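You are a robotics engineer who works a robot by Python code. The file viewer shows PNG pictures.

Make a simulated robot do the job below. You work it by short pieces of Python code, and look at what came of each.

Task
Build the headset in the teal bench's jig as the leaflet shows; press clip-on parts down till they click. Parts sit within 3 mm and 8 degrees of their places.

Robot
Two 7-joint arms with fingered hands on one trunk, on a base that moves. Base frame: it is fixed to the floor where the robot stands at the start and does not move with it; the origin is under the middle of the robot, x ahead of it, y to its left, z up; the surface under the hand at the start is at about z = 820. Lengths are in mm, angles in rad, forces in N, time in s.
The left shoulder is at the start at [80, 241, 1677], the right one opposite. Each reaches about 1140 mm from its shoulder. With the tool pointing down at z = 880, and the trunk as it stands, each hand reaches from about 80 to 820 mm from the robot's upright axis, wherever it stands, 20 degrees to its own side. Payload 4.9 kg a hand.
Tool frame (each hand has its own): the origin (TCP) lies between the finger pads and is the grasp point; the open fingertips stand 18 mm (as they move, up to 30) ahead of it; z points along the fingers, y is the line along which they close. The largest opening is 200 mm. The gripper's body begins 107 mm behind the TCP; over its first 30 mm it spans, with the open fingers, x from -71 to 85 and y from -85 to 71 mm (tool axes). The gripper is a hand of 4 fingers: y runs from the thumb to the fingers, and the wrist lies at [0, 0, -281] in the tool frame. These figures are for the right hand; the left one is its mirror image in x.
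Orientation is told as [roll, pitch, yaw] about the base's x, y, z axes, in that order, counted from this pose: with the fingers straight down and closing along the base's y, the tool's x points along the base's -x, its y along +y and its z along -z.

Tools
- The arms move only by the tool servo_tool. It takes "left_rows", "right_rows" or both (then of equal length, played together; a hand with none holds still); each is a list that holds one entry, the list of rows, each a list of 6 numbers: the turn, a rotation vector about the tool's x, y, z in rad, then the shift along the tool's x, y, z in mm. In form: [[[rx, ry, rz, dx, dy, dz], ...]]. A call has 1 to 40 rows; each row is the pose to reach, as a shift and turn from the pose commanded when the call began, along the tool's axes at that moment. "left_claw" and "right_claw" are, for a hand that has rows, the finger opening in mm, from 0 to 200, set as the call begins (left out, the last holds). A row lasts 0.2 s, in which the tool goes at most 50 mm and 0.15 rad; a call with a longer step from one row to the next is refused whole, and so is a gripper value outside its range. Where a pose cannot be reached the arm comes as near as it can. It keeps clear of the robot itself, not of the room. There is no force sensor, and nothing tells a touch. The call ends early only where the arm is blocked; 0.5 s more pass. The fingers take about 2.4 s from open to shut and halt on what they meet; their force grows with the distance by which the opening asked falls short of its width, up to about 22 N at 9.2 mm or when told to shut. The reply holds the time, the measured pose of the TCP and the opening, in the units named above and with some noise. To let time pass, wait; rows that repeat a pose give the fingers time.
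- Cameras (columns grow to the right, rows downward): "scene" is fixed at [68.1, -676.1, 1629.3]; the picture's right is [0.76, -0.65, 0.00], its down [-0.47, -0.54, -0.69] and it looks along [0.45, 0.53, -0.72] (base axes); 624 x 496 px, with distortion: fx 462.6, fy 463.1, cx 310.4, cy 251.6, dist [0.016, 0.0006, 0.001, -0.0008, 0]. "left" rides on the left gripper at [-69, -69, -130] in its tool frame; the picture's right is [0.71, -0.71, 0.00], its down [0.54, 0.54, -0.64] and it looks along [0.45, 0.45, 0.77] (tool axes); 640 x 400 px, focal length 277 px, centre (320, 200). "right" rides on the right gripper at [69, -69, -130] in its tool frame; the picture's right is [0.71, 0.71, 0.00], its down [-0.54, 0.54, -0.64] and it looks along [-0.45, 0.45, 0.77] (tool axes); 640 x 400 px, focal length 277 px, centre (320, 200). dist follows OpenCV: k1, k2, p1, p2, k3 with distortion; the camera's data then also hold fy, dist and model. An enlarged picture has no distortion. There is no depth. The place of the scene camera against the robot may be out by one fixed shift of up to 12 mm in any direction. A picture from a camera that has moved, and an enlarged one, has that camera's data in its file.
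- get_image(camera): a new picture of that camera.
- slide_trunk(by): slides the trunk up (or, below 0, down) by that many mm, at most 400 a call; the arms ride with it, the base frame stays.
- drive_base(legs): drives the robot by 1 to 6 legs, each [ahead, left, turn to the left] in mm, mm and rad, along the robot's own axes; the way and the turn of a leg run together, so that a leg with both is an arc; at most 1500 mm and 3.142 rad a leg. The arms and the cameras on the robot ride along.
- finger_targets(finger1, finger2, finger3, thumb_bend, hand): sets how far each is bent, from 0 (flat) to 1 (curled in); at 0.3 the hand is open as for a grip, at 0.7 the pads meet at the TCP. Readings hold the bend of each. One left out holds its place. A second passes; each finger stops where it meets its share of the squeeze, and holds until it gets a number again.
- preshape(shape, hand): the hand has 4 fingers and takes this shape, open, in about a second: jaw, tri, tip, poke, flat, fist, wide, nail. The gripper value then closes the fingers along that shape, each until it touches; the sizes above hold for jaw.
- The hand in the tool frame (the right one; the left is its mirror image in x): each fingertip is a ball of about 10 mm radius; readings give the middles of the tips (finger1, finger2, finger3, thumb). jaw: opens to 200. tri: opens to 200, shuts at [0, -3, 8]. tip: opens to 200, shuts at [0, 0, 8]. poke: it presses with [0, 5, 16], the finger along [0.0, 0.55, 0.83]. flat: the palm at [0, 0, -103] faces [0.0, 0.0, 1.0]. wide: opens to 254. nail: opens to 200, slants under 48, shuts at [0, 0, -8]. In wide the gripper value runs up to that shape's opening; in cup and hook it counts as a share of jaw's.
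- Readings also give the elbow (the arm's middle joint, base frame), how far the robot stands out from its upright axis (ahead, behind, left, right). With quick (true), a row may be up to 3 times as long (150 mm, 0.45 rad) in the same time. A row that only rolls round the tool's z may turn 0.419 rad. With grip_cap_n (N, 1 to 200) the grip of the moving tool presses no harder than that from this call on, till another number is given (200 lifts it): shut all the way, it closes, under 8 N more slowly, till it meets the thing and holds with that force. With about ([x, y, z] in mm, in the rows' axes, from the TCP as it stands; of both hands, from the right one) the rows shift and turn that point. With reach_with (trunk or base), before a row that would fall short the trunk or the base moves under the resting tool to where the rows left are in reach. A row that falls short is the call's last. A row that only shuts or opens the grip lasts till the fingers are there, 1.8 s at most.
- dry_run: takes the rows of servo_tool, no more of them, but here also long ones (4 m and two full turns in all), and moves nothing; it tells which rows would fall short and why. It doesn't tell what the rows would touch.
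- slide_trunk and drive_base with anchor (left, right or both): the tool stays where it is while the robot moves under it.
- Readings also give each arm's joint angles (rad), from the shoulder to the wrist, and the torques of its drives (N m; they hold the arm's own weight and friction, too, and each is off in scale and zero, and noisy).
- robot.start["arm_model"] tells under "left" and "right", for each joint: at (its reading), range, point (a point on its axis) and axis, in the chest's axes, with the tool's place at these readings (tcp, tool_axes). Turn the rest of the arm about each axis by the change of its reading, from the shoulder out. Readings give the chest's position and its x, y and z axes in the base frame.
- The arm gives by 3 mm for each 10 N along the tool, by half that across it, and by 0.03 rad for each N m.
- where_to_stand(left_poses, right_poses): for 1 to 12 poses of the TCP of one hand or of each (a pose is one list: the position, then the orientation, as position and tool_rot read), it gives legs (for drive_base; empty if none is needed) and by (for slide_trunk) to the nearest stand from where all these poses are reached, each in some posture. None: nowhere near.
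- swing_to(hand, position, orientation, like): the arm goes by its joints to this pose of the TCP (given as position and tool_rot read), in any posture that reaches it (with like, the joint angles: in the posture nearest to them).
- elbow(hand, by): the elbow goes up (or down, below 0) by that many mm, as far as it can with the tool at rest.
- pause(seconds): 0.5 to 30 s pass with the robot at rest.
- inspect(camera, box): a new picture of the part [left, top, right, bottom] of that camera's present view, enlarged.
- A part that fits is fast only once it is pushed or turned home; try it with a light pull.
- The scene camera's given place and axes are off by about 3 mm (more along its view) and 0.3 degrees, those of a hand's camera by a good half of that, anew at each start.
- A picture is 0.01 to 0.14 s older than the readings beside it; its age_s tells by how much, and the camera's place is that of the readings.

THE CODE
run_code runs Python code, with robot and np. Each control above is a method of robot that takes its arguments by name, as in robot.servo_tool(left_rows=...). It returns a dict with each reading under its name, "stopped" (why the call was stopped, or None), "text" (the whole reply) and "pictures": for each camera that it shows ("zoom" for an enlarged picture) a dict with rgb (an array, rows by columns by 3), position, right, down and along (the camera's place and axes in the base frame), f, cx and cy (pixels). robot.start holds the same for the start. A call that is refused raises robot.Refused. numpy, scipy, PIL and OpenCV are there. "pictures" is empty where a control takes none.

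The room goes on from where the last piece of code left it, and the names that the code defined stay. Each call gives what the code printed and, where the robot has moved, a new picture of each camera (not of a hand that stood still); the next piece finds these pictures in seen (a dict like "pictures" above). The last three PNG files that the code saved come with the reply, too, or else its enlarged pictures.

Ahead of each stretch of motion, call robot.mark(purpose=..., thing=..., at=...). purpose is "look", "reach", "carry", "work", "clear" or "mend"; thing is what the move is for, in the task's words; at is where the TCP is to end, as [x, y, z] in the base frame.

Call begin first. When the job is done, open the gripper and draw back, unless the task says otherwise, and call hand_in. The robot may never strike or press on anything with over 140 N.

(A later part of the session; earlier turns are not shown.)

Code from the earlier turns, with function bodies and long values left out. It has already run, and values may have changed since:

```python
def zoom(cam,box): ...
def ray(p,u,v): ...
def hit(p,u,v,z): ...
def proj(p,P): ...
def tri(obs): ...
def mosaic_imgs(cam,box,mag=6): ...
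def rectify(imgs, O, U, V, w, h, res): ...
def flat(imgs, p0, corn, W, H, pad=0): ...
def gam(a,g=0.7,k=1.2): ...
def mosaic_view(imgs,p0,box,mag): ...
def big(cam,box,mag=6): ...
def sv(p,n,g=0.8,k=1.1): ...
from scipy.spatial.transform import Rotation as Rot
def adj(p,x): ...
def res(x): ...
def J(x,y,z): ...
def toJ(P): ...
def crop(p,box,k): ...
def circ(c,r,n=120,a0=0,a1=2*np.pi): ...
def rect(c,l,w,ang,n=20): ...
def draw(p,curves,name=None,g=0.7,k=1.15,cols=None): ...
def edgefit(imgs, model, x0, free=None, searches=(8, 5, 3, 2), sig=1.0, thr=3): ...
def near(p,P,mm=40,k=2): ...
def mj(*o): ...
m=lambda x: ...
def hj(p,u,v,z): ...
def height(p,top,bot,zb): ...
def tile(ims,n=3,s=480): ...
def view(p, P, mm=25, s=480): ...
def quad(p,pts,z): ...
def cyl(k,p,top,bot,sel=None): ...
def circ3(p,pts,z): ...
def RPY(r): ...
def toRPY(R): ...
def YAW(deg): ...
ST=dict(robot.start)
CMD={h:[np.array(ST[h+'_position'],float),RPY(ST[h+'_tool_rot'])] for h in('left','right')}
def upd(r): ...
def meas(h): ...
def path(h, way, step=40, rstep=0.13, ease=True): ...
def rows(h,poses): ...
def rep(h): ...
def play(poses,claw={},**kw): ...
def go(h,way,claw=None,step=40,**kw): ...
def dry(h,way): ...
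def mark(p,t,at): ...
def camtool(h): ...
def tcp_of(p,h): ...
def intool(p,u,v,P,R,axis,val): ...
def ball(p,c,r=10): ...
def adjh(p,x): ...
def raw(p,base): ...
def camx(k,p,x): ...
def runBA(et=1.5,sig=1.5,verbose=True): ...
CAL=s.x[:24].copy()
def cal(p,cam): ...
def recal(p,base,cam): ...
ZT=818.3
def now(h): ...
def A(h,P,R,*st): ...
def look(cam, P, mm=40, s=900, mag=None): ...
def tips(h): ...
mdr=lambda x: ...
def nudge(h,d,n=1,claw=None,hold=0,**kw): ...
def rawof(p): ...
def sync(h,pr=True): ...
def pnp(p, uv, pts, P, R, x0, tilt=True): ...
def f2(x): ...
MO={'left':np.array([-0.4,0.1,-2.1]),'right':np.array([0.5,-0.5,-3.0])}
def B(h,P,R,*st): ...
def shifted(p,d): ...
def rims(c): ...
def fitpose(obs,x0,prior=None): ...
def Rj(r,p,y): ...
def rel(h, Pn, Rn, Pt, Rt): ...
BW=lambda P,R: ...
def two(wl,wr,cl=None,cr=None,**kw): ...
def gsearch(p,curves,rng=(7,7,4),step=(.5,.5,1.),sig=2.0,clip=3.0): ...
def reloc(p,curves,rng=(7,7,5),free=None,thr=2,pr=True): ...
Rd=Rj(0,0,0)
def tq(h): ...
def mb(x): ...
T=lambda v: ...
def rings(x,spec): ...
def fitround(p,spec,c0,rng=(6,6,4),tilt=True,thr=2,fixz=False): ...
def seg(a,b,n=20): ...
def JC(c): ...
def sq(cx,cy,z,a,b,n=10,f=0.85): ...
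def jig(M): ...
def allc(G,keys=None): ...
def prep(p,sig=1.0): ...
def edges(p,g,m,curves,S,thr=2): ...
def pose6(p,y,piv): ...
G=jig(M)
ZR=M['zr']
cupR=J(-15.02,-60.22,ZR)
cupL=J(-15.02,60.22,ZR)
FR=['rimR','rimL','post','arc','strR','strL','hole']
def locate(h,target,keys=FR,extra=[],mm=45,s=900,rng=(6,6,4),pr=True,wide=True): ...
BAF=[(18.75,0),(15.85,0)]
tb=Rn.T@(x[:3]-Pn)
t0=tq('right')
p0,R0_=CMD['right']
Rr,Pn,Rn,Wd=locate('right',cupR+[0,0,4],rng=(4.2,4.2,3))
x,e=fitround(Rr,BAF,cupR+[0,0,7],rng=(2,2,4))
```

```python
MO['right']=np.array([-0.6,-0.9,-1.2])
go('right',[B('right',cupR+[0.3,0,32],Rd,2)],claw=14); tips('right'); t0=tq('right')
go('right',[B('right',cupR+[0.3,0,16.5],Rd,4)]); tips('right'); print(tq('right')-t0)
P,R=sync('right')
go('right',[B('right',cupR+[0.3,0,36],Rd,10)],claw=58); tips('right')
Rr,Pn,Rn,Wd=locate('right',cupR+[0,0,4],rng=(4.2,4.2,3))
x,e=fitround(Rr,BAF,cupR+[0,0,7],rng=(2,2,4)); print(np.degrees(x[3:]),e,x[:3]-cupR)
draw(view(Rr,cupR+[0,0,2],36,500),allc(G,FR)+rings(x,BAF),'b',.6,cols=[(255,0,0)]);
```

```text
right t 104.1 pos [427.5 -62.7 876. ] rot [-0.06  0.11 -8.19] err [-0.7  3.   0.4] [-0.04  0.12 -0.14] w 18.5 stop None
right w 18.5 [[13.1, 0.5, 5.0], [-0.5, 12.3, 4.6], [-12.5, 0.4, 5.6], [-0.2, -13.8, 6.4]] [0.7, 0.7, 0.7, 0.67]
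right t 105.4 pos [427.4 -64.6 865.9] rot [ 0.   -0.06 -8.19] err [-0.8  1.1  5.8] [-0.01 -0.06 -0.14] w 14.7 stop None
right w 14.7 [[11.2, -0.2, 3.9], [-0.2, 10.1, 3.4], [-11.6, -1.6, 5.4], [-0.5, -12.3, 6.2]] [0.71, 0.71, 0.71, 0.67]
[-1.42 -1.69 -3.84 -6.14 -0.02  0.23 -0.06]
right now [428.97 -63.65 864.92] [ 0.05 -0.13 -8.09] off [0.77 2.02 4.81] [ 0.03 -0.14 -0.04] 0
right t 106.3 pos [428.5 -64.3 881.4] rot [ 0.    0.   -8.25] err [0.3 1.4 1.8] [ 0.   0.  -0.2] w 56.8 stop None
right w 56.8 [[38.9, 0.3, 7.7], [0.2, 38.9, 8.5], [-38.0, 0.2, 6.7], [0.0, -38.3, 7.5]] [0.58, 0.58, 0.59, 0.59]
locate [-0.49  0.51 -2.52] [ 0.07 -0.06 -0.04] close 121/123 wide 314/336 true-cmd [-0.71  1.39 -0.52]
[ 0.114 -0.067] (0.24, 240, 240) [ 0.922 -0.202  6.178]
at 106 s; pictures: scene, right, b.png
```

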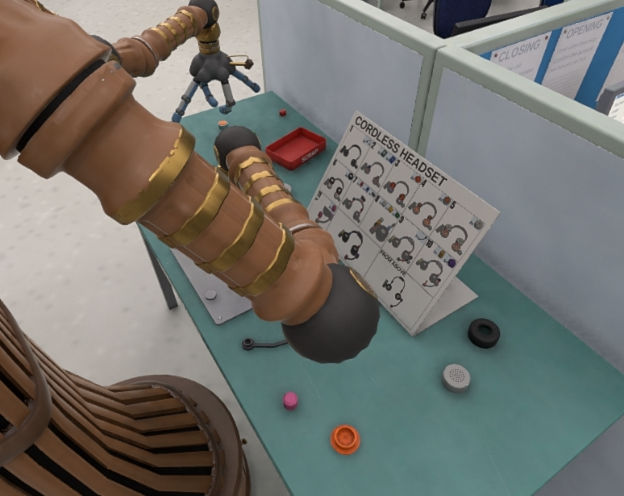

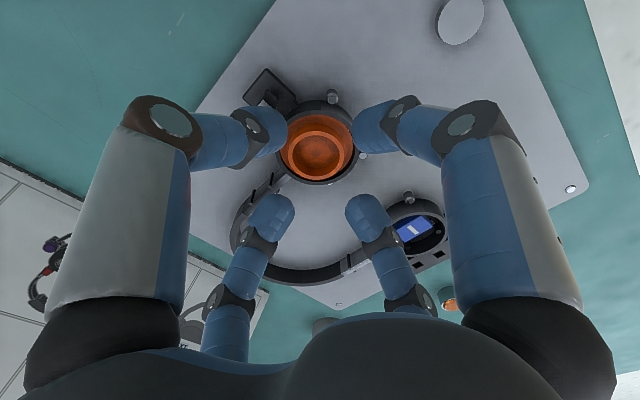

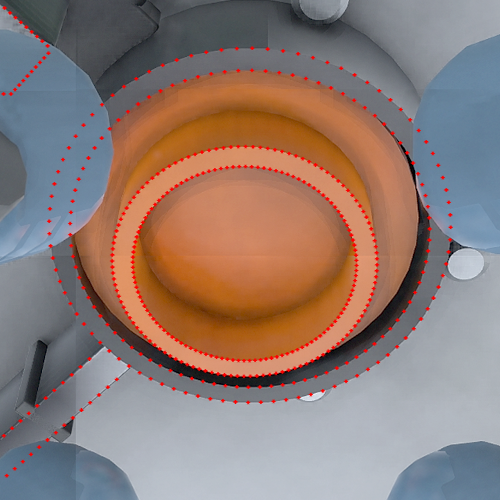

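```python
mark('reach','orange baffle',[325,-467,839])
Rq=YAW(-128)
w=[B('right',[420,-110,900],YAW(-20),30),B('right',[330,-455,900],YAW(-120),35),B('right',[325,-467,875],Rq,12)]
dry('right',w); go('right',w); tips('right'); print(ST['right_joint angles'],ST['right_elbow'])
P,R=sync('right')
Ra=look('right',[325,-467,826],40,700)
BAFT=[(18.75,0),(15.85,0)]
x,e=fitround(Ra,BAFT,[326,-465,ZT+12.2],rng=(8,8,3),tilt=False); print(x,e); draw(view(Ra,x[:3],35,400),rings(x,BAFT),'a');
```

```text
every row is in reach
right fingertips at the last pose, as now bent (base frame): [[349.0, -434.0, 869.0], [356.0, -489.0, 869.0], [302.0, -495.0, 869.0], [294.0, -441.0, 869.0]]
right t 110.6 pos [ 325.5 -464.4  877.3] rot [   0.      0.06 -127.88] err [-0.1  1.7  1.1] [ 0.05 -0.04  0.12] w 57.9 stop None
right w 57.9 [[38.9, 0.3, 7.7], [0.2, 38.9, 8.5], [-38.0, 0.2, 6.7], [0.1, -37.6, 8.2]] [0.58, 0.58, 0.58, 0.58]
[1.756, 1.269, -2.423, 2.079, 0.798, -1.065, 1.332] [28.9, -658.7, 1383.6]
right now [ 326.18 -467.99  875.59] [   0.06    0.07 -127.87] off [ 0.58 -1.89 -0.61] [ 0.02 -0.08  0.13] 0
[ 328.459 -466.81   829.777    0.       0.   ] (0.23, 235, 239)
at 111 s; pictures: scene, right, a.png
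```

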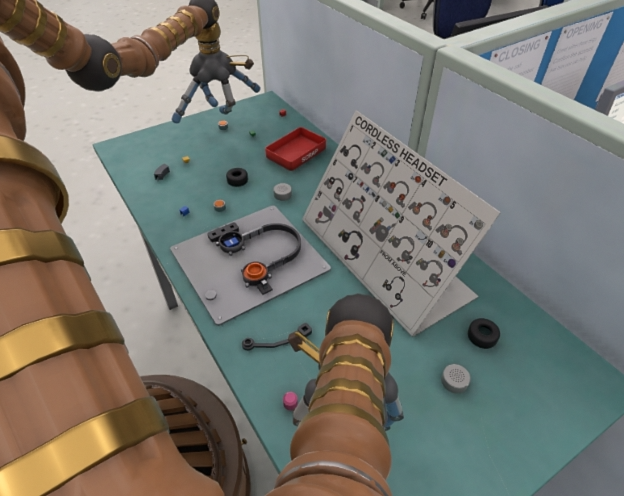

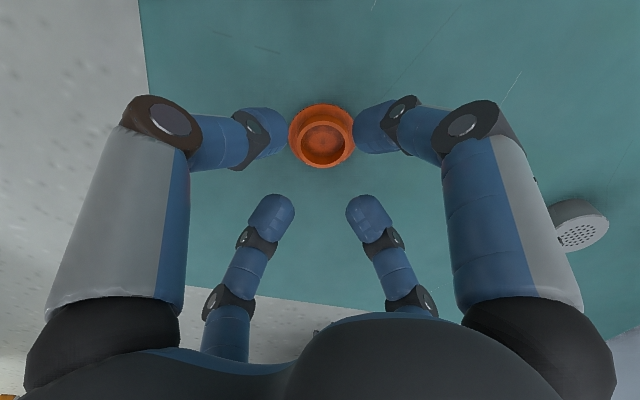

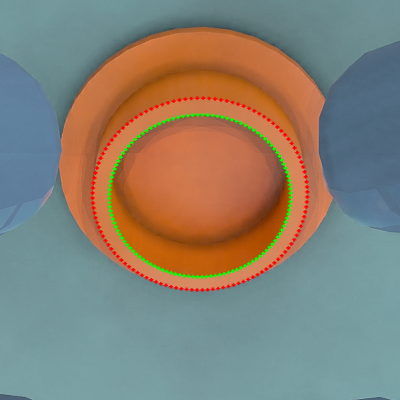

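```python
d=x[:3]+[0,0,8.4]-P
go('right',[(CMD['right'][0]+d+[0,0,12],CMD['right'][1],8),(CMD['right'][0]+d,CMD['right'][1],4)]); tips('right')
nudge('right',[0,0,0],claw=0,grip_cap_n=9); tips('right')
mark('carry','orange baffle',cupL+[0,0,20])
nudge('right',[0,0,16],n=3); tips('right')
P,R=sync('right')
Ra=look('right',P-[0,0,12],35,600)
x,e=fitround(Ra,BAF,P+R@np.array([0,0,9.])); tb=R.T@(x[:3]-P); print(tb,np.degrees(x[3:]),e)
draw(view(Ra,x[:3],30,400),rings(x,BAF),'a')
assert abs(tb[2]-9)<2.5 and np.abs(x[3:]).max()<0.1 and e[1]>150
Rq=YAW(-128)
Pt=cupL+[0,0,12.2]-Rq@tb
go('right',[B('right',P+[5,20,32],Rq,15),B('right',Pt+[-4,-25,25],Rq,40),B('right',Pt+[0,0,7],Rq,10)]); tips('right')
Rr,Pn,Rn,Wd=locate('right',cupL+[0,0,8])
x,e=fitround(Rr,BAF,Pn+Rn@tb,rng=(2,2,2)); print(Rn.T@(x[:3]-Pn),np.degrees(x[3:]),e,x[:3]-cupL)
draw(Rr,allc(G,FR)+rings(x,BAF),'b',.6,cols=[(255,0,0)]);
```

```text
right t 112.4 pos [ 327.5 -463.9  839.9] rot [  -0.06    0.06 -127.88] err [-0.4  1.   1.1] [0.08 0.01 0.12] w 58.1 stop None
right w 58.1 [[38.9, 0.3, 7.7], [0.2, 38.9, 8.5], [-38.0, 0.2, 6.7], [0.1, -37.6, 8.2]] [0.58, 0.58, 0.58, 0.58]
right t 113.9 pos [ 326.7 -463.8  840.4] rot [  -0.06    0.17 -127.88] err [-1.2  1.1  1.6] [ 0.17 -0.06  0.12] w 33.7 stop None
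right w 33.7 [[26.0, 0.2, 8.3], [0.4, 25.6, 7.9], [-26.9, -0.3, 9.0], [0.0, -27.3, 7.7]] [0.63, 0.63, 0.63, 0.63]
right t 115.6 pos [ 326.6 -464.3  855.2] rot [  -0.06    0.06 -127.88] err [-1.3  0.6  0.4] [0.08 0.01 0.12] w 33.2 stop None
right w 33.2 [[26.0, 0.2, 8.3], [-0.1, 24.8, 7.9], [-27.0, -0.9, 9.0], [0.1, -25.7, 6.9]] [0.63, 0.64, 0.63, 0.63]
right now [ 327.48 -464.84  855.03] [  -0.03    0.03 -127.86] off [-0.4   0.07  0.24] [0.04 0.01 0.14] 0
[-1.183  0.425  9.479] [1.32  1.493] (0.23, 205, 218)
right t 120.5 pos [445.4  56.1 872.9] rot [   0.17    0.   -127.77] err [0.2 1.3 0.6] [-0.11 -0.14  0.23] w 33.2 stop None
right w 33.2 [[26.0, 0.2, 8.3], [-0.1, 24.8, 7.9], [-27.0, -0.9, 9.0], [0.1, -25.7, 6.9]] [0.63, 0.64, 0.63, 0.63]
locate [-1.39  0.35 -1.69] [-0.13 -0.06  0.  ] close 60/61 wide 227/233 true-cmd [-0.88  1.   -1.19]
[-0.949  0.463  9.382] [1.046 1.231] (0.23, 206, 213) [-0.086  2.029 19.306]
at 121 s; pictures: scene, right, a.png, b.png
```

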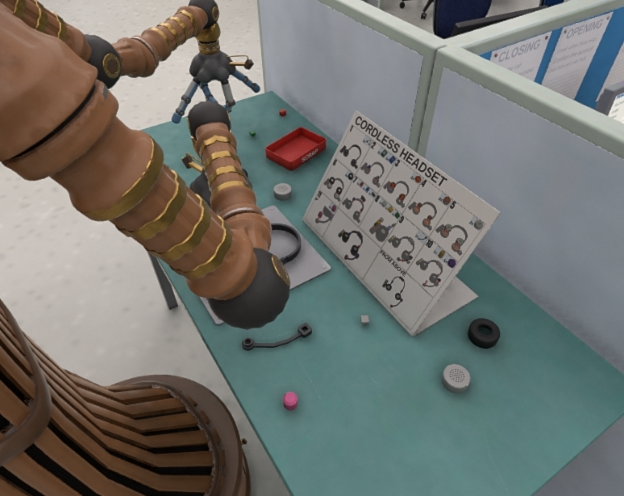

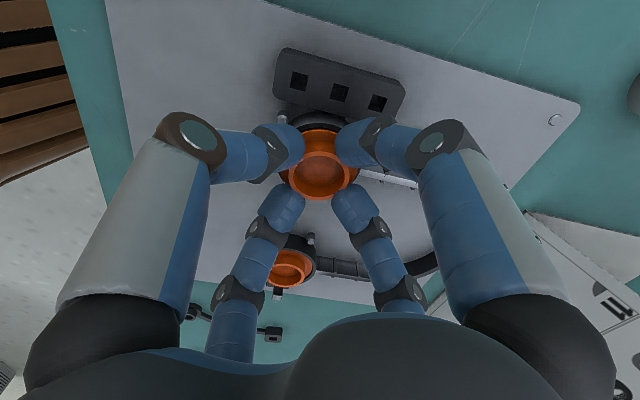

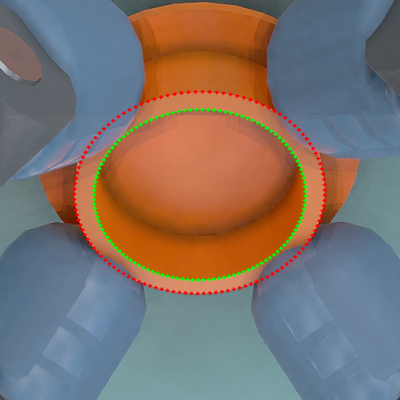

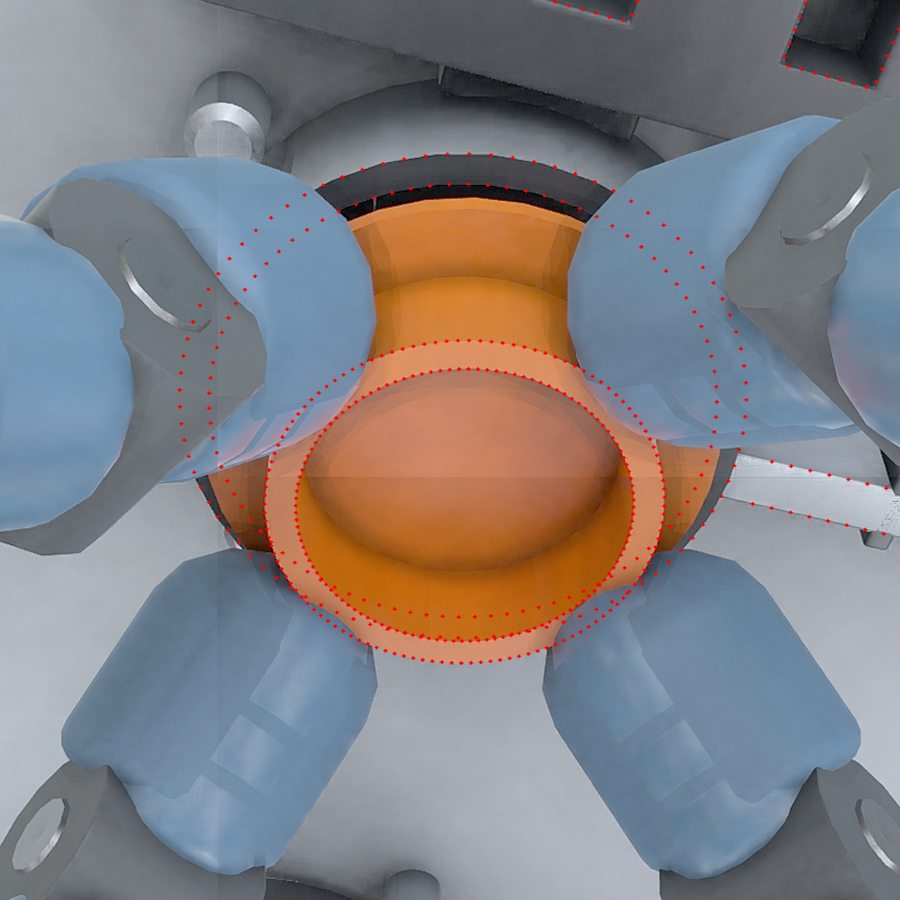

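```python
def bottom(x,h): return x[:3]+Rot.from_euler('xy',x[3:5]).as_matrix()@[0,0,-h]
def steps(h,ds,claw=None,**kw):
    p0,R0_=CMD[h]; return play({h:[(p0+np.array(d,float),R0_) for d in ds]},{h:claw},**kw)
tb=Rn.T@(x[:3]-Pn); er=bottom(x,12.2)-cupL
steps('right',[[-er[0],-er[1],-2],[-er[0],-er[1],2-er[2]]])
Rr,Pn,Rn,Wd=locate('right',cupL+[0,0,4],rng=(4.2,4.2,3))
x,e=fitround(Rr,BAF,Pn+Rn@tb,rng=(1,1,1)); er=bottom(x,12.2)-cupL; print(e,er)
assert np.linalg.norm(er[:2])<1.5
t0=tq('right')
steps('right',[[-er[0],-er[1],-.7],[-er[0],-er[1],-er[2]-.7],[-er[0],-er[1],-er[2]-3]]); print(tq('right')-t0)
Rr,Pn,Rn,Wd=locate('right',cupL+[0,0,4],rng=(4.2,4.2,3))
x,e=fitround(Rr,BAF,Pn+Rn@tb,rng=(1.5,1.5,2)); print(np.degrees(x[3:]),e,bottom(x,12.2)-cupL)
draw(view(Rr,cupL+[0,0,2],36,600),allc(G,FR)+rings(x,BAF),'b',.6,cols=[(255,0,0)]);
```

```text
right t 121.3 pos [445.   53.1 866.4] rot [   0.06    0.   -127.88] err [-0.5  0.6 -0.8] [-0.04 -0.05  0.12] w 33.2 stop None
locate [-1.58  1.07 -0.81] [ 0.02  0.02 -0.03] close 63/66 wide 224/231 true-cmd [-1.09  0.94 -1.59]
(0.22, 198, 209) [-0.258  0.011  1.652]
right t 122.3 pos [444.7  52.9 864.4] rot [   0.      0.11 -128.  ] err [-1.1  0.4  1.9] [ 0.09 -0.07  0.  ] w 33.4 stop None
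[-0.29 -0.73 -1.03 -2.38  0.18  0.   -0.08]
locate [-0.69  0.18 -2.19] [-0.   -0.08 -0.15] close 71/74 wide 220/232 true-cmd [-1.18  0.92  0.62]
[1.394 1.219] (0.24, 203, 214) [-0.142 -0.15  -0.787]
at 122 s; pictures: scene, right, b.png
```

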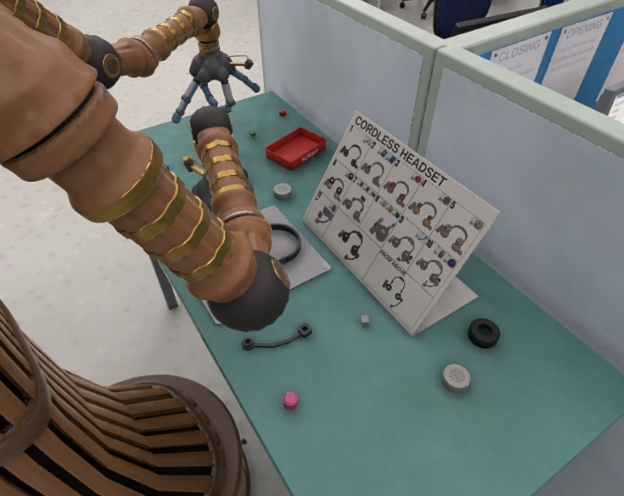

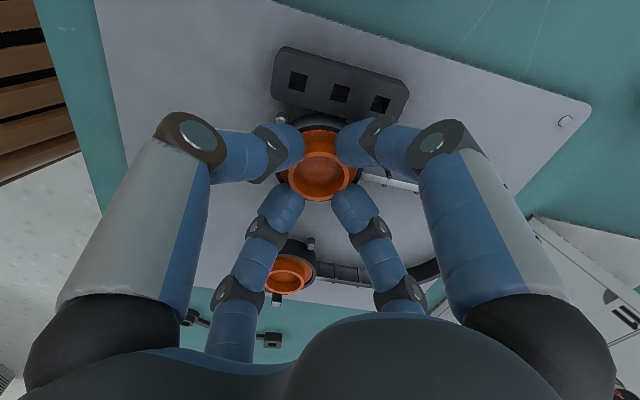

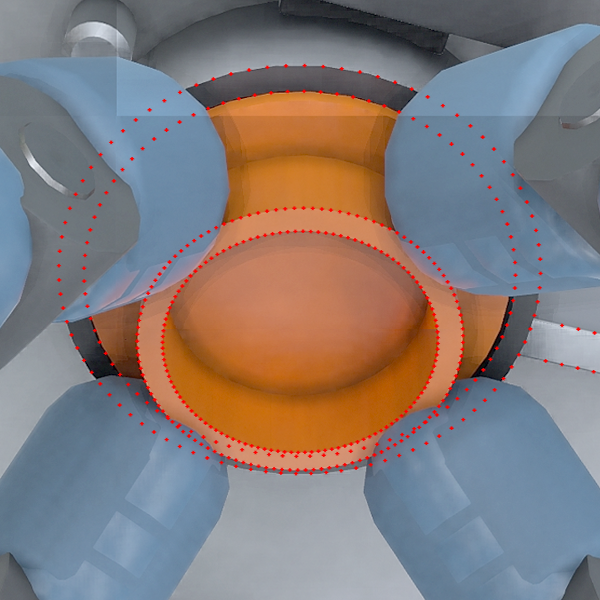

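```python
mark('work','orange baffle',cupL+[0,0,22])
nudge('right',[0,0,2.0],claw=46,hold=1,grip_cap_n=200)
nudge('right',[0,0,10],n=1); tips('right')
Rr,Pn,Rn,Wd=locate('right',cupL+[0,0,4],rng=(4.2,4.2,3))
x,e=fitround(Rr,BAF,cupL+[0,0,7],rng=(2,2,4)); print(np.degrees(x[3:]),e,x[:3]-cupL)
assert abs(x[2]-ZR-6.2)<1
MO['right']=Pn-CMD['right'][0]
go('right',[B('right',np.r_[x[:2],ZR+32],Rq,2)],claw=14); t0=tq('right')
go('right',[B('right',np.r_[x[:2],ZR+15.5],Rq,4)]); tips('right'); print(tq('right')-t0)
go('right',[B('right',cupL+[0,0,36],Rq,10)],claw=68); tips('right')
Rr,Pn,Rn,Wd=locate('right',cupL+[0,0,4],rng=(4.2,4.2,3))
x,e=fitround(Rr,BAF,cupL+[0,0,7],rng=(2,2,4)); print(np.degrees(x[3:]),e,x[:3]-cupL); bafL=x[:3].copy()
draw(view(Rr,cupL+[0,0,2],36,500),allc(G,FR)+rings(x,BAF),'b',.6,cols=[(255,0,0)]);
```

```text
right t 123.2 pos [445.1  53.2 864.7] rot [   0.    0. -128.] err [-0.7  0.7  0.2] [0. 0. 0.] w 47.2 stop None
right t 123.8 pos [445.3  53.  875.6] rot [   0.      0.11 -128.  ] err [-0.5  0.5  1.1] [ 0.09 -0.07  0.  ] w 47.1 stop None
right w 47.1 [[33.0, -0.6, 8.1], [0.1, 33.1, 7.7], [-32.9, 0.0, 7.3], [0.6, -32.6, 8.1]] [0.61, 0.61, 0.61, 0.61]
locate [-2.63  0.81 -0.06] [-0.11 -0.05 -0.01] close 100/106 wide 281/294 true-cmd [-0.94  1.02 -0.34]
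[-0.019 -0.045] (0.24, 239, 240) [-0.144 -0.97   6.413]
right t 124.7 pos [445.3  53.3 875.6] rot [   0.    0. -128.] err [0.3 2.6 0.9] [0. 0. 0.] w 22.1 stop None
right t 126.2 pos [445.   52.1 868.8] rot [   0.23    0.23 -127.88] err [ 0.   1.4 10.6] [ 0.04 -0.32  0.12] w 13.9 stop None
right w 13.9 [[12.9, 0.6, 6.1], [0.9, 11.8, 5.7], [-13.4, -0.8, 5.9], [0.1, -14.3, 6.8]] [0.7, 0.7, 0.7, 0.67]
[  0.83  -1.38  -5.65 -10.47  -0.14  -0.04  -0.08]
right t 127.3 pos [444.9  52.4 880. ] rot [   0.06    0.06 -127.88] err [-0.2  0.7  1.3] [ 0.01 -0.08  0.12] w 71.4 stop None
right w 71.4 [[45.3, -0.6, 7.8], [0.3, 44.6, 8.1], [-44.5, 0.4, 7.6], [-0.3, -44.8, 7.4]] [0.56, 0.56, 0.56, 0.56]
locate [-1.02  0.21 -1.77] [-0.14 -0.02 -0.09] close 130/139 wide 335/360 true-cmd [-1.45  0.95 -1.06]
[-0.093 -0.051] (0.22, 239, 239) [-0.843 -0.647  6.293]
at 127 s; pictures: scene, right, b.png
```

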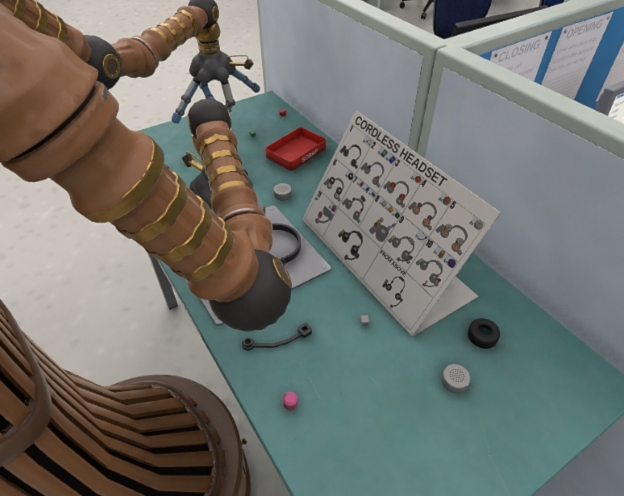

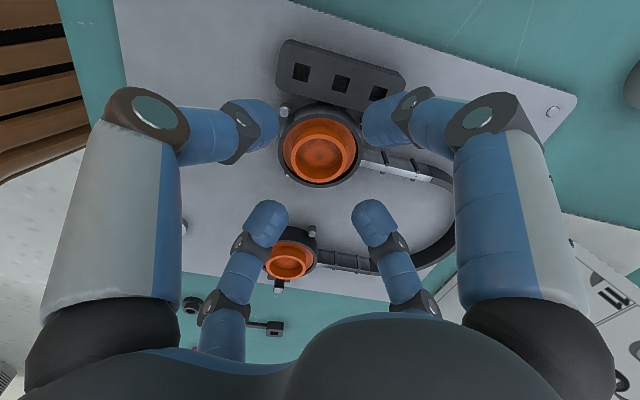

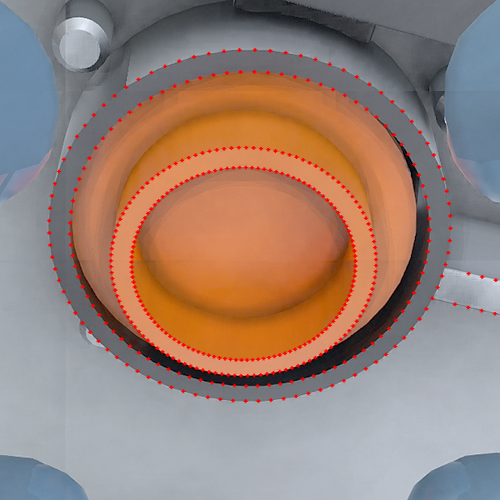

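```python
CAL[20]-=2.0; MO['left']=np.array([-0.8,-0.2,-0.3]); MO['right']=np.array([-0.5,0.3,-0.5])
La=look('left',[729,524,830],40,600)
DRV=[(15.1,0),(13.0,0.2)]
x,e=fitround(La,DRV,[729,524,ZT+16],rng=(8,8,3),tilt=False); print(x,e)
P,R=sync('left'); 
mark('reach','driver',x[:3])
r=upd(robot.preshape(shape='jaw',hand='left'))
cl=CMD['left'][0]+np.r_[(x[:3]-P)[:2],0]
wr=[B('right',[440,0,910],Rq,30),B('right',[470,-350,925],YAW(-100),45),B('right',[561,-521,890],YAW(-90),40)]
two([(cl+[0,0,-20],CMD['left'][1],1.4)],wr,54,None); tips('left')
P,R=sync('left')
La=look('left',x[:3],35,600)
x,e=fitround(La,DRV,x[:3],rng=(5,5,3),tilt=False); print(x,e,x[:3]-P); draw(La,rings(x,DRV),'a');
```

```text
[728.425 521.196 834.074   0.      0.   ] (0.37, 230, 240)
left now [723.32 521.11 889.89] [-0.11  0.26  0.12] off [-2.08  1.21 -2.21] [-0.11  0.26  0.12] 0
left t 132.5 pos [729.5 521.5 871.3] rot [0.   0.29 0.23] err [-1.   1.5 -0.8] [-0.    0.29  0.23] w 52.3 stop None
right t 132.5 pos [ 561.3 -520.6  890.3] rot [ -0.23   0.11 -89.9 ] err [-0.2  0.7 -0.2] [0.11 0.23 0.1 ] w 68.4 stop None
left w 52.3 [[-37.0, 0.1, 8.5], [0.2, 36.5, 8.4], [37.7, -0.4, 7.9], [0.2, -37.4, 8.0]] [0.59, 0.59, 0.59, 0.6]
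left now [729.55 520.29 871.02] [-0.04  0.31  0.25] off [-0.96  0.31 -1.08] [-0.05  0.31  0.25] 0
[729.503 521.028 834.215   0.      0.   ] (0.44, 220, 240) [ -0.044   0.735 -36.808]
at 133 s; pictures: scene, right, left, a.png
```

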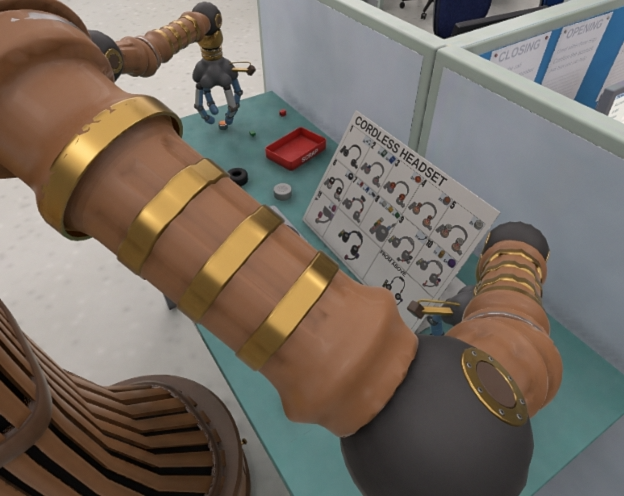

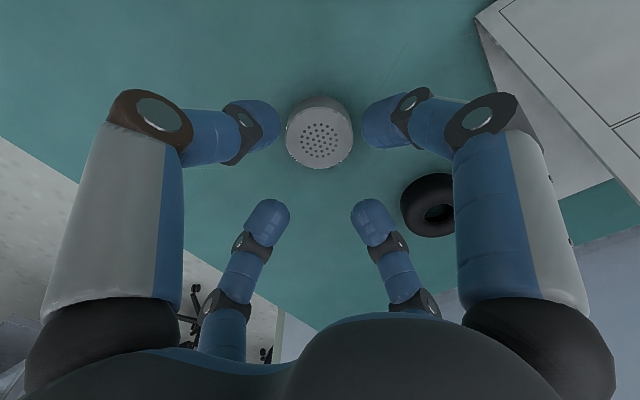

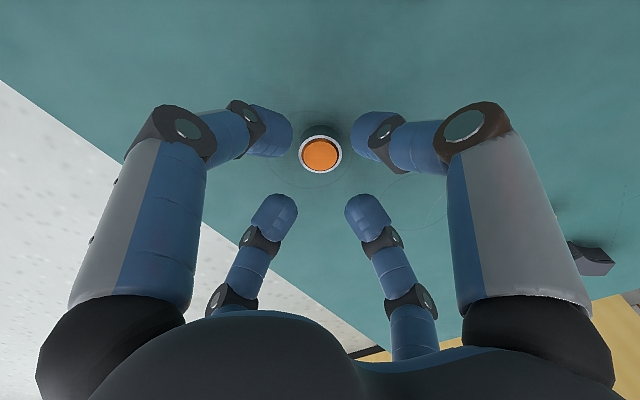

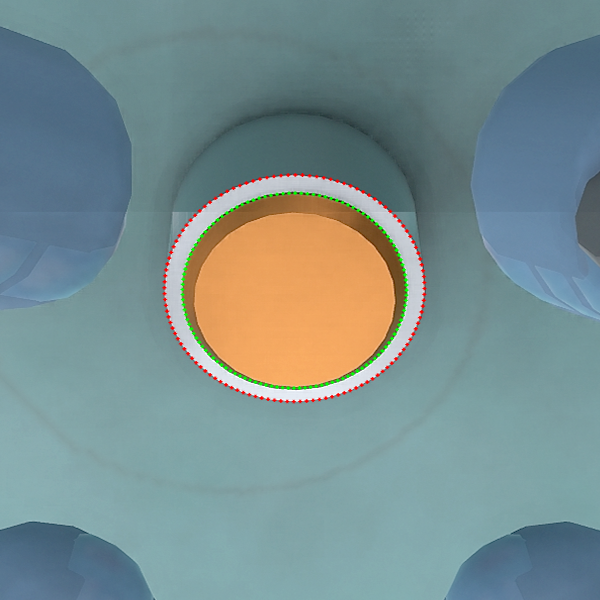

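```python
def pick(h,P,top,dz,cap,lift=16,thing='',to=None):
    d=np.array(top)+[0,0,dz]-P
    go(h,[(CMD[h][0]+d+[0,0,10],CMD[h][1],9),(CMD[h][0]+d,CMD[h][1],4)]); tips(h)
    nudge(h,[0,0,0],claw=0,grip_cap_n=cap); tips(h)
    mark('carry',thing,to)
    nudge(h,[0,0,lift],n=3); tips(h)
    return sync(h)
P,R=pick('left',P,x[:3],6.0,10,thing='driver',to=cupR+[0,0,25])
La=look('left',P-[0,0,8],30,600)
x,e=fitround(La,DRV,P+R@np.array([0,0,6.])); tb=R.T@(x[:3]-P); print(tb,np.degrees(x[3:]),e)
draw(view(La,x[:3],25,400),rings(x,DRV),'a')
assert abs(tb[2]-6)<2.5 and np.abs(x[3:]).max()<0.12 and e[1]>130
Rq=Rj(0,0,0)
Pt=cupR+[0,0,6.2+16]-Rq@tb
go('left',[B('left',P+[-12,-20,35],YAW(0),15),B('left',Pt+[8,22,24],Rq,45),B('left',Pt+[0,0,8],Rq,10)]); tips('left')
Lr,Pn,Rn,Wd=locate('left',cupR+[0,0,12])
x,e=fitround(Lr,DRV,Pn+Rn@tb,rng=(2,2,2)); print(Rn.T@(x[:3]-Pn),np.degrees(x[3:]),e,bottom(x,16)-cupR)
xb,e=fitround(Lr,BAF,cupR+[0.9,-0.2,6.25],rng=(1.5,1.5,0),tilt=False,fixz=True); print('ring',xb[:3]-cupR,e)
draw(Lr,allc(G,FR)+rings(x,DRV)+rings(xb,BAF),'b',.6,cols=[(255,0,0)]);
```

```text
left t 134.1 pos [728.7 522.5 840. ] rot [-0.11  0.29  0.23] err [-1.8  1.8 -1.3] [-0.12  0.29  0.23] w 52.3 stop None
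left w 52.3 [[-37.0, 0.1, 8.5], [0.2, 36.5, 8.4], [37.7, -0.4, 7.9], [0.2, -37.4, 8.0]] [0.59, 0.59, 0.59, 0.6]
left t 135.6 pos [728.7 522.4 839.9] rot [-0.11  0.29  0.23] err [-1.8  1.7 -1.4] [-0.12  0.29  0.23] w 22.9 stop None
left w 22.9 [[-22.3, -0.1, 8.4], [0.0, 24.3, 8.5], [22.0, 0.0, 7.9], [-0.7, -21.2, 9.2]] [0.65, 0.64, 0.65, 0.66]
left t 136.6 pos [729.  522.6 857.9] rot [-0.11  0.17  0.23] err [-1.5  1.9  0.6] [-0.11  0.17  0.23] w 22.1 stop None
left w 22.1 [[-21.8, 0.3, 9.0], [0.0, 24.3, 8.5], [22.0, 0.0, 7.9], [-0.2, -20.0, 8.8]] [0.65, 0.64, 0.65, 0.66]
left now [726.53 521.96 857.16] [-0.05  0.27  0.26] off [-3.93  1.25 -0.13] [-0.05  0.27  0.26] 0
[0.448 2.087 4.904] [1.227 0.986] (0.47, 173, 229)
left t 141.0 pos [427.2 -67.3 877.5] rot [-0.23 -0.11 -7.68] err [-1.   1.2 -0.3] [-0.24 -0.08  0.38] w 21.6 stop None
left w 21.6 [[-22.1, 1.5, 9.5], [0.3, 24.3, 9.3], [21.0, 0.1, 8.4], [-0.1, -19.9, 8.0]] [0.65, 0.64, 0.65, 0.66]
locate [-1.05  0.21 -1.72] [ 0.23  0.06 -0.08] close 64/70 wide 228/275 true-cmd [-1.81  0.89 -1.35]
[-0.372  2.535  4.765] [-0.185  1.742] (0.42, 151, 225) [-0.619  1.368 13.303]
ring [-0.282  0.285  6.25 ] (0.69, 39, 56)
at 141 s; pictures: scene, left, a.png, b.png
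```

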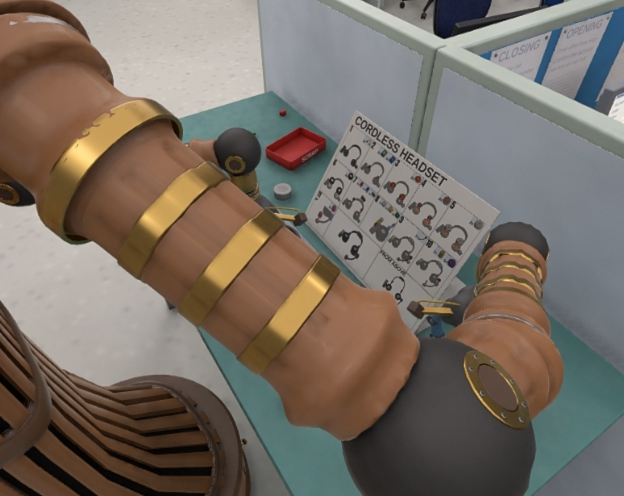

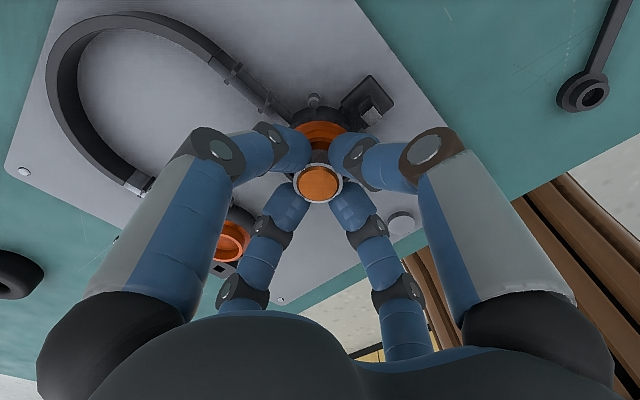

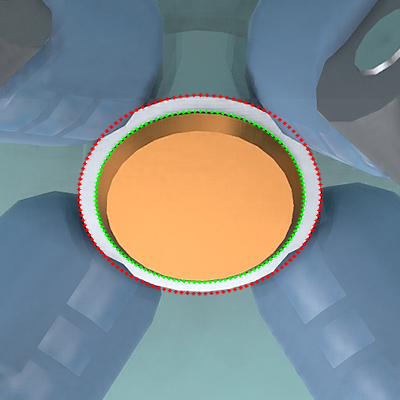

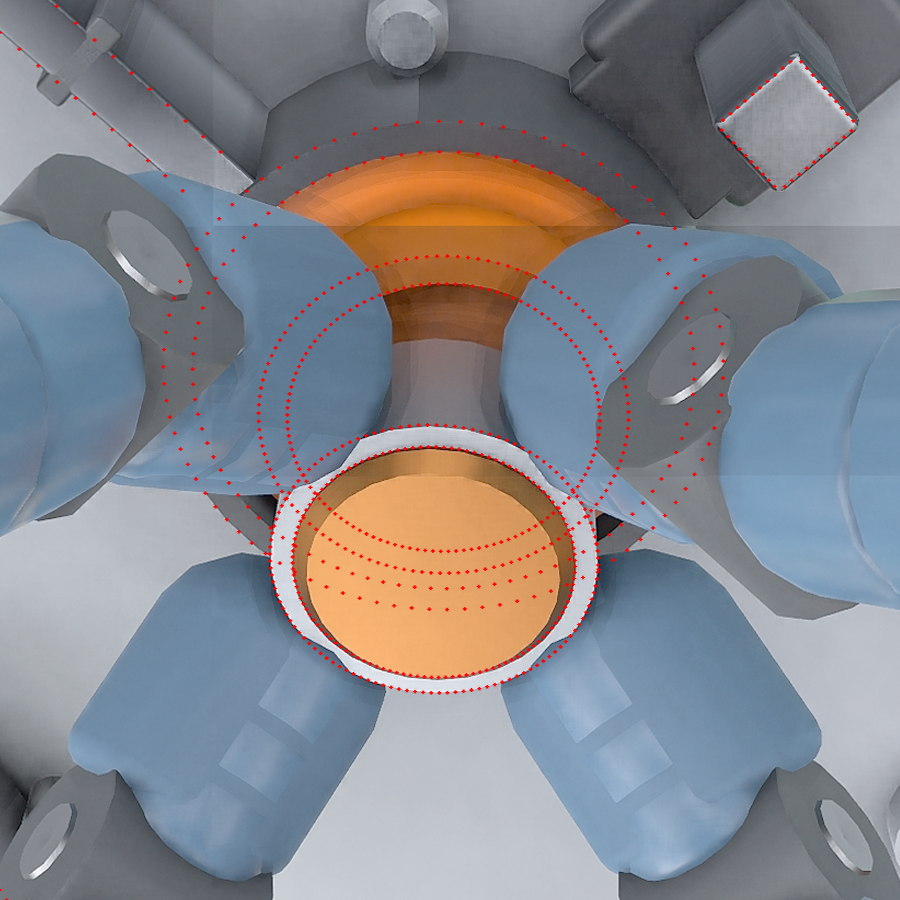

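```python
q=view(Lr,cupR+[9,-12,6],14,700)
a=q['rgb'].astype(float); g=a[...,0]; lo,hi=np.percentile(g[100:500,250:450],[1,99]); q2=dict(q); q2['rgb']=np.repeat((np.clip((g-lo)/(hi-lo),0,1)*255).astype(np.uint8)[...,None],3,-1)
draw(q2,[np.concatenate(rings(np.r_[cupR+[0.92,-0.2,6.25],0,0],BAF)),np.concatenate(rings(x,[(15.1,-16)])),circ(cupR+[0.92,-0.2,-4],18.75),circ(cupR,26)],'a',1,1);
```

```text
at 141 s; pictures: a.png
```

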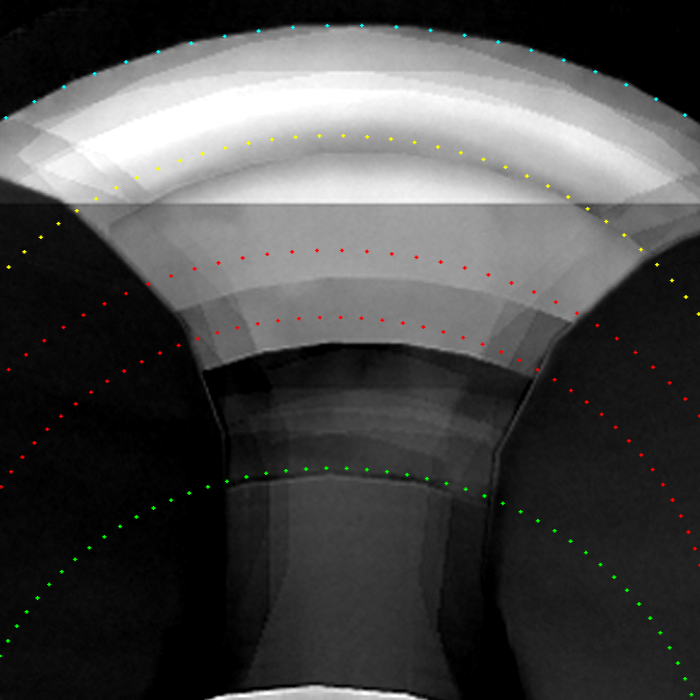

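```python
tb=Rn.T@(x[:3]-Pn); ring=xb[:3].copy()
steps('left',[[0.5,-1.3,-2],[0.5,-1.3,-5.3]])
Lr,Pn,Rn,Wd=locate('left',cupR+[0,0,10],rng=(4.2,4.2,3))
x,e=fitround(Lr,DRV,Pn+Rn@tb,rng=(1,1,1)); er=bottom(x,16)-ring; print(e,np.degrees(x[3:]),er)
def contrast(q,ch=0):
    g=q['rgb'][...,ch].astype(float); lo,hi=np.percentile(g,[1,99]); q2=dict(q); q2['rgb']=np.repeat((np.clip((g-lo)/(hi-lo),0,1)*255).astype(np.uint8)[...,None],3,-1); return q2
draw(contrast(view(Lr,cupR+[6,-8,8],16,500)),[np.concatenate(rings(np.r_[ring,0,0],BAF)),np.concatenate(rings(x,[(15.1,-16)]+DRV))],'a',.7,1);
```

```text
left t 141.9 pos [427.9 -68.5 872.3] rot [-0.23 -0.11 -7.68] err [-0.8  1.3 -0.2] [-0.24 -0.08  0.38] w 21.9 stop None
locate [-1.28  0.87 -2.  ] [ 0.19  0.03 -0.01] close 66/79 wide 216/267 true-cmd [-1.2   1.09 -1.4 ]
(0.46, 152, 224) [-0.387  1.302] [0.741 0.02  1.717]
at 142 s; pictures: scene, left, a.png
```

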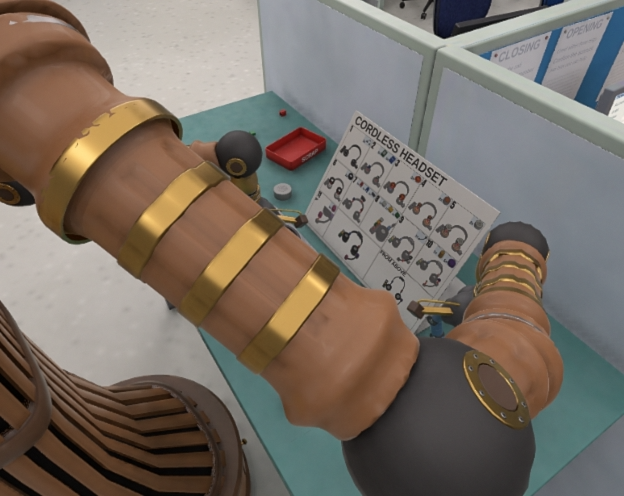

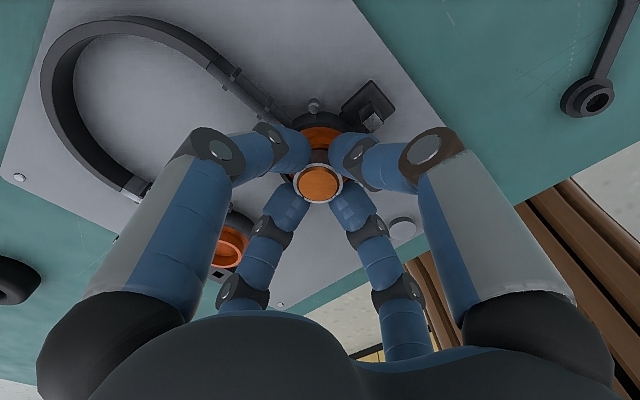

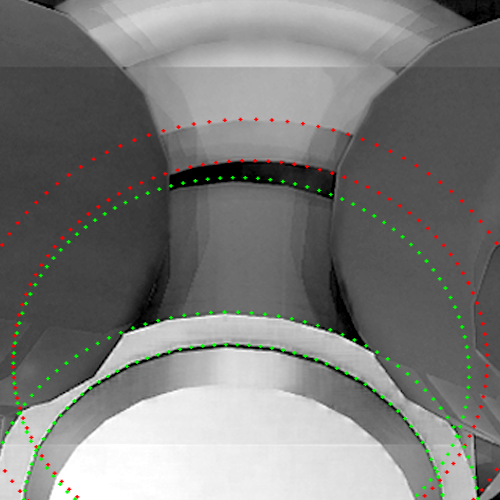

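```python
t0=tq('left')
steps('left',[[-.5,-.15,-.7],[-.5,-.15,-2.8],[-.5,-.15,-5],[-.5,-.15,-7.2]]); print(tq('left')-t0); tips('left')
Lr,Pn,Rn,Wd=locate('left',cupR+[0,0,10],rng=(4.2,4.2,3))
x,e=fitround(Lr,DRV,Pn+Rn@tb,rng=(1.5,1.5,2)); er=bottom(x,16)-ring; print(e,np.degrees(x[3:]),er)
draw(view(Lr,cupR+[0,0,8],32,500),[np.concatenate(rings(np.r_[ring,0,0],BAF)),np.concatenate(rings(x,DRV))],'a',.7,1);
```

```text
left t 143.0 pos [427.9 -68.2 869.2] rot [-0.23 -0.11 -7.68] err [-0.3  1.8  3.9] [-0.24 -0.08  0.38] w 21.9 stop None
[-0.14 -2.23 -0.12 -4.01  0.02  0.42 -0.01]
left w 21.9 [[-22.1, 1.5, 9.5], [0.3, 24.3, 9.3], [22.3, 0.9, 8.1], [-0.1, -19.9, 8.0]] [0.65, 0.64, 0.65, 0.66]
locate [-1.23  0.84 -1.29] [ 0.19  0.04 -0.18] close 50/64 wide 191/241 true-cmd [-0.77  0.82  1.75]
(0.44, 169, 219) [0.425 1.994] [ 0.423 -0.052 -2.217]
at 143 s; pictures: scene, left, a.png
```

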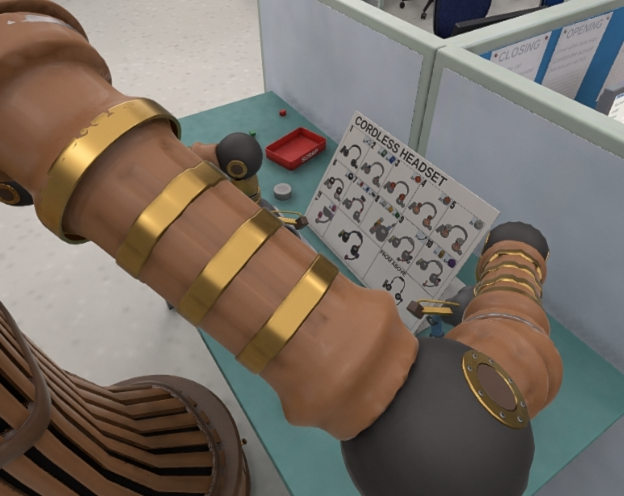

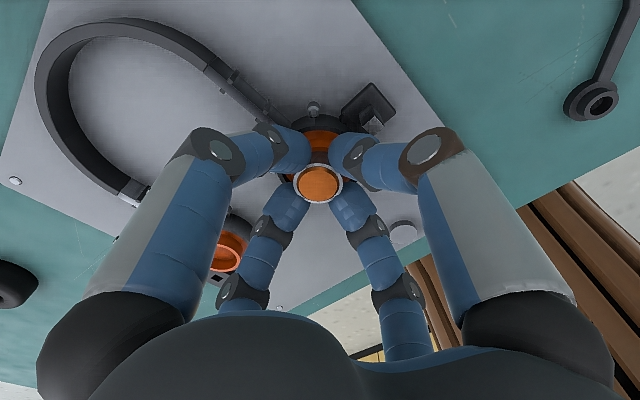

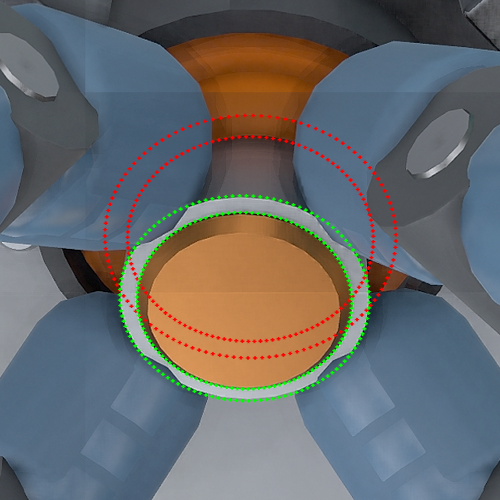

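```python
mark('work','driver',cupR+[0,0,30])
nudge('left',[0,0,2.5],claw=42,hold=1,grip_cap_n=200)
nudge('left',[0,0,13],n=1); tips('left')
Lr,Pn,Rn,Wd=locate('left',cupR+[0,0,8],rng=(4.2,4.2,3))
x,e=fitround(Lr,DRV,cupR+[0,0,13],rng=(2,2,5)); print(np.degrees(x[3:]),e,x[:3]-cupR)
draw(view(Lr,cupR+[0,0,8],32,500),rings(x,DRV),'a',.7,1)
assert abs(x[2]-ZR-12.2)<1.3
MO['left']=Pn-CMD['left'][0]
go('left',[B('left',np.r_[x[:2],ZR+39],Rq,2)],claw=10); t0=tq('left')
go('left',[B('left',np.r_[x[:2],ZR+26],Rq,4)]); tips('left'); print(tq('left')-t0)
go('left',[B('left',cupR+[0,0,44],Rq,10)],claw=52); tips('left')
Lr,Pn,Rn,Wd=locate('left',cupR+[0,0,8],rng=(4.2,4.2,3))
x,e=fitround(Lr,DRV,cupR+[0,0,12],rng=(2,2,3)); print(np.degrees(x[3:]),e,x[:3]-cupR)
xb,e=fitround(Lr,BAF[:1],cupR+[0,0,6.25],rng=(1.5,1.5,0),tilt=False,fixz=True); print('ring',xb[:3]-cupR,e)
draw(view(Lr,cupR+[0,0,8],32,500),rings(x,DRV)+rings(xb,BAF[:1]),'b',.7,1);
```

```text
left t 143.9 pos [428.8 -69.  868.5] rot [-0.23 -0.11 -7.68] err [0.6 1.  0.7] [-0.24 -0.08  0.38] w 30.5 stop None
left t 144.6 pos [426.9 -67.3 881.8] rot [-0.34 -0.23 -7.68] err [-1.3  2.7  1. ] [-0.37 -0.18  0.38] w 42.5 stop None
left w 42.5 [[-30.8, -0.2, 7.5], [0.1, 31.0, 8.0], [31.5, -0.1, 8.1], [0.5, -30.6, 7.8]] [0.61, 0.62, 0.62, 0.61]
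locate [-1.01  0.72 -1.23] [ 0.2   0.06 -0.03] close 93/97 wide 259/297 true-cmd [-1.36  0.7  -0.55]
[0.216 0.145] (0.5, 188, 240) [ 0.046  0.184 13.257]
left t 145.4 pos [428.4 -65.2 881.5] rot [-0.34 -0.11 -7.68] err [-0.3  1.9 -0.5] [-0.36 -0.07  0.38] w 13.2 stop None
left t 146.7 pos [428.6 -66.3 876.8] rot [-0.23 -0.29 -7.73] err [-0.1  0.8  7.8] [-0.27 -0.25  0.32] w 12.2 stop None
left w 12.2 [[-10.6, -0.1, 4.7], [1.0, 11.2, 4.9], [10.6, 0.0, 4.7], [0.0, -13.1, 6.4]] [0.71, 0.71, 0.71, 0.68]
[ 0.36 -5.7   0.31 -8.87  0.05  0.3  -0.04]
left t 147.6 pos [428.1 -64.7 888.3] rot [-0.29 -0.23 -7.73] err [-0.6  2.6  1.3] [-0.32 -0.19  0.32] w 51.9 stop None
left w 51.9 [[-35.0, -0.9, 8.2], [0.7, 35.4, 7.9], [34.8, 0.4, 8.7], [-0.3, -35.6, 7.3]] [0.6, 0.6, 0.6, 0.6]
locate [-1.7   1.   -1.95] [ 0.2   0.08 -0.03] close 108/113 wide 253/297 true-cmd [-1.57  1.33 -0.7 ]
[0.321 0.176] (0.52, 204, 240) [ 0.218  0.575 13.24 ]
ring [-0.394  0.218  6.25 ] (0.29, 86, 96)
at 148 s; pictures: scene, left, a.png, b.png
```

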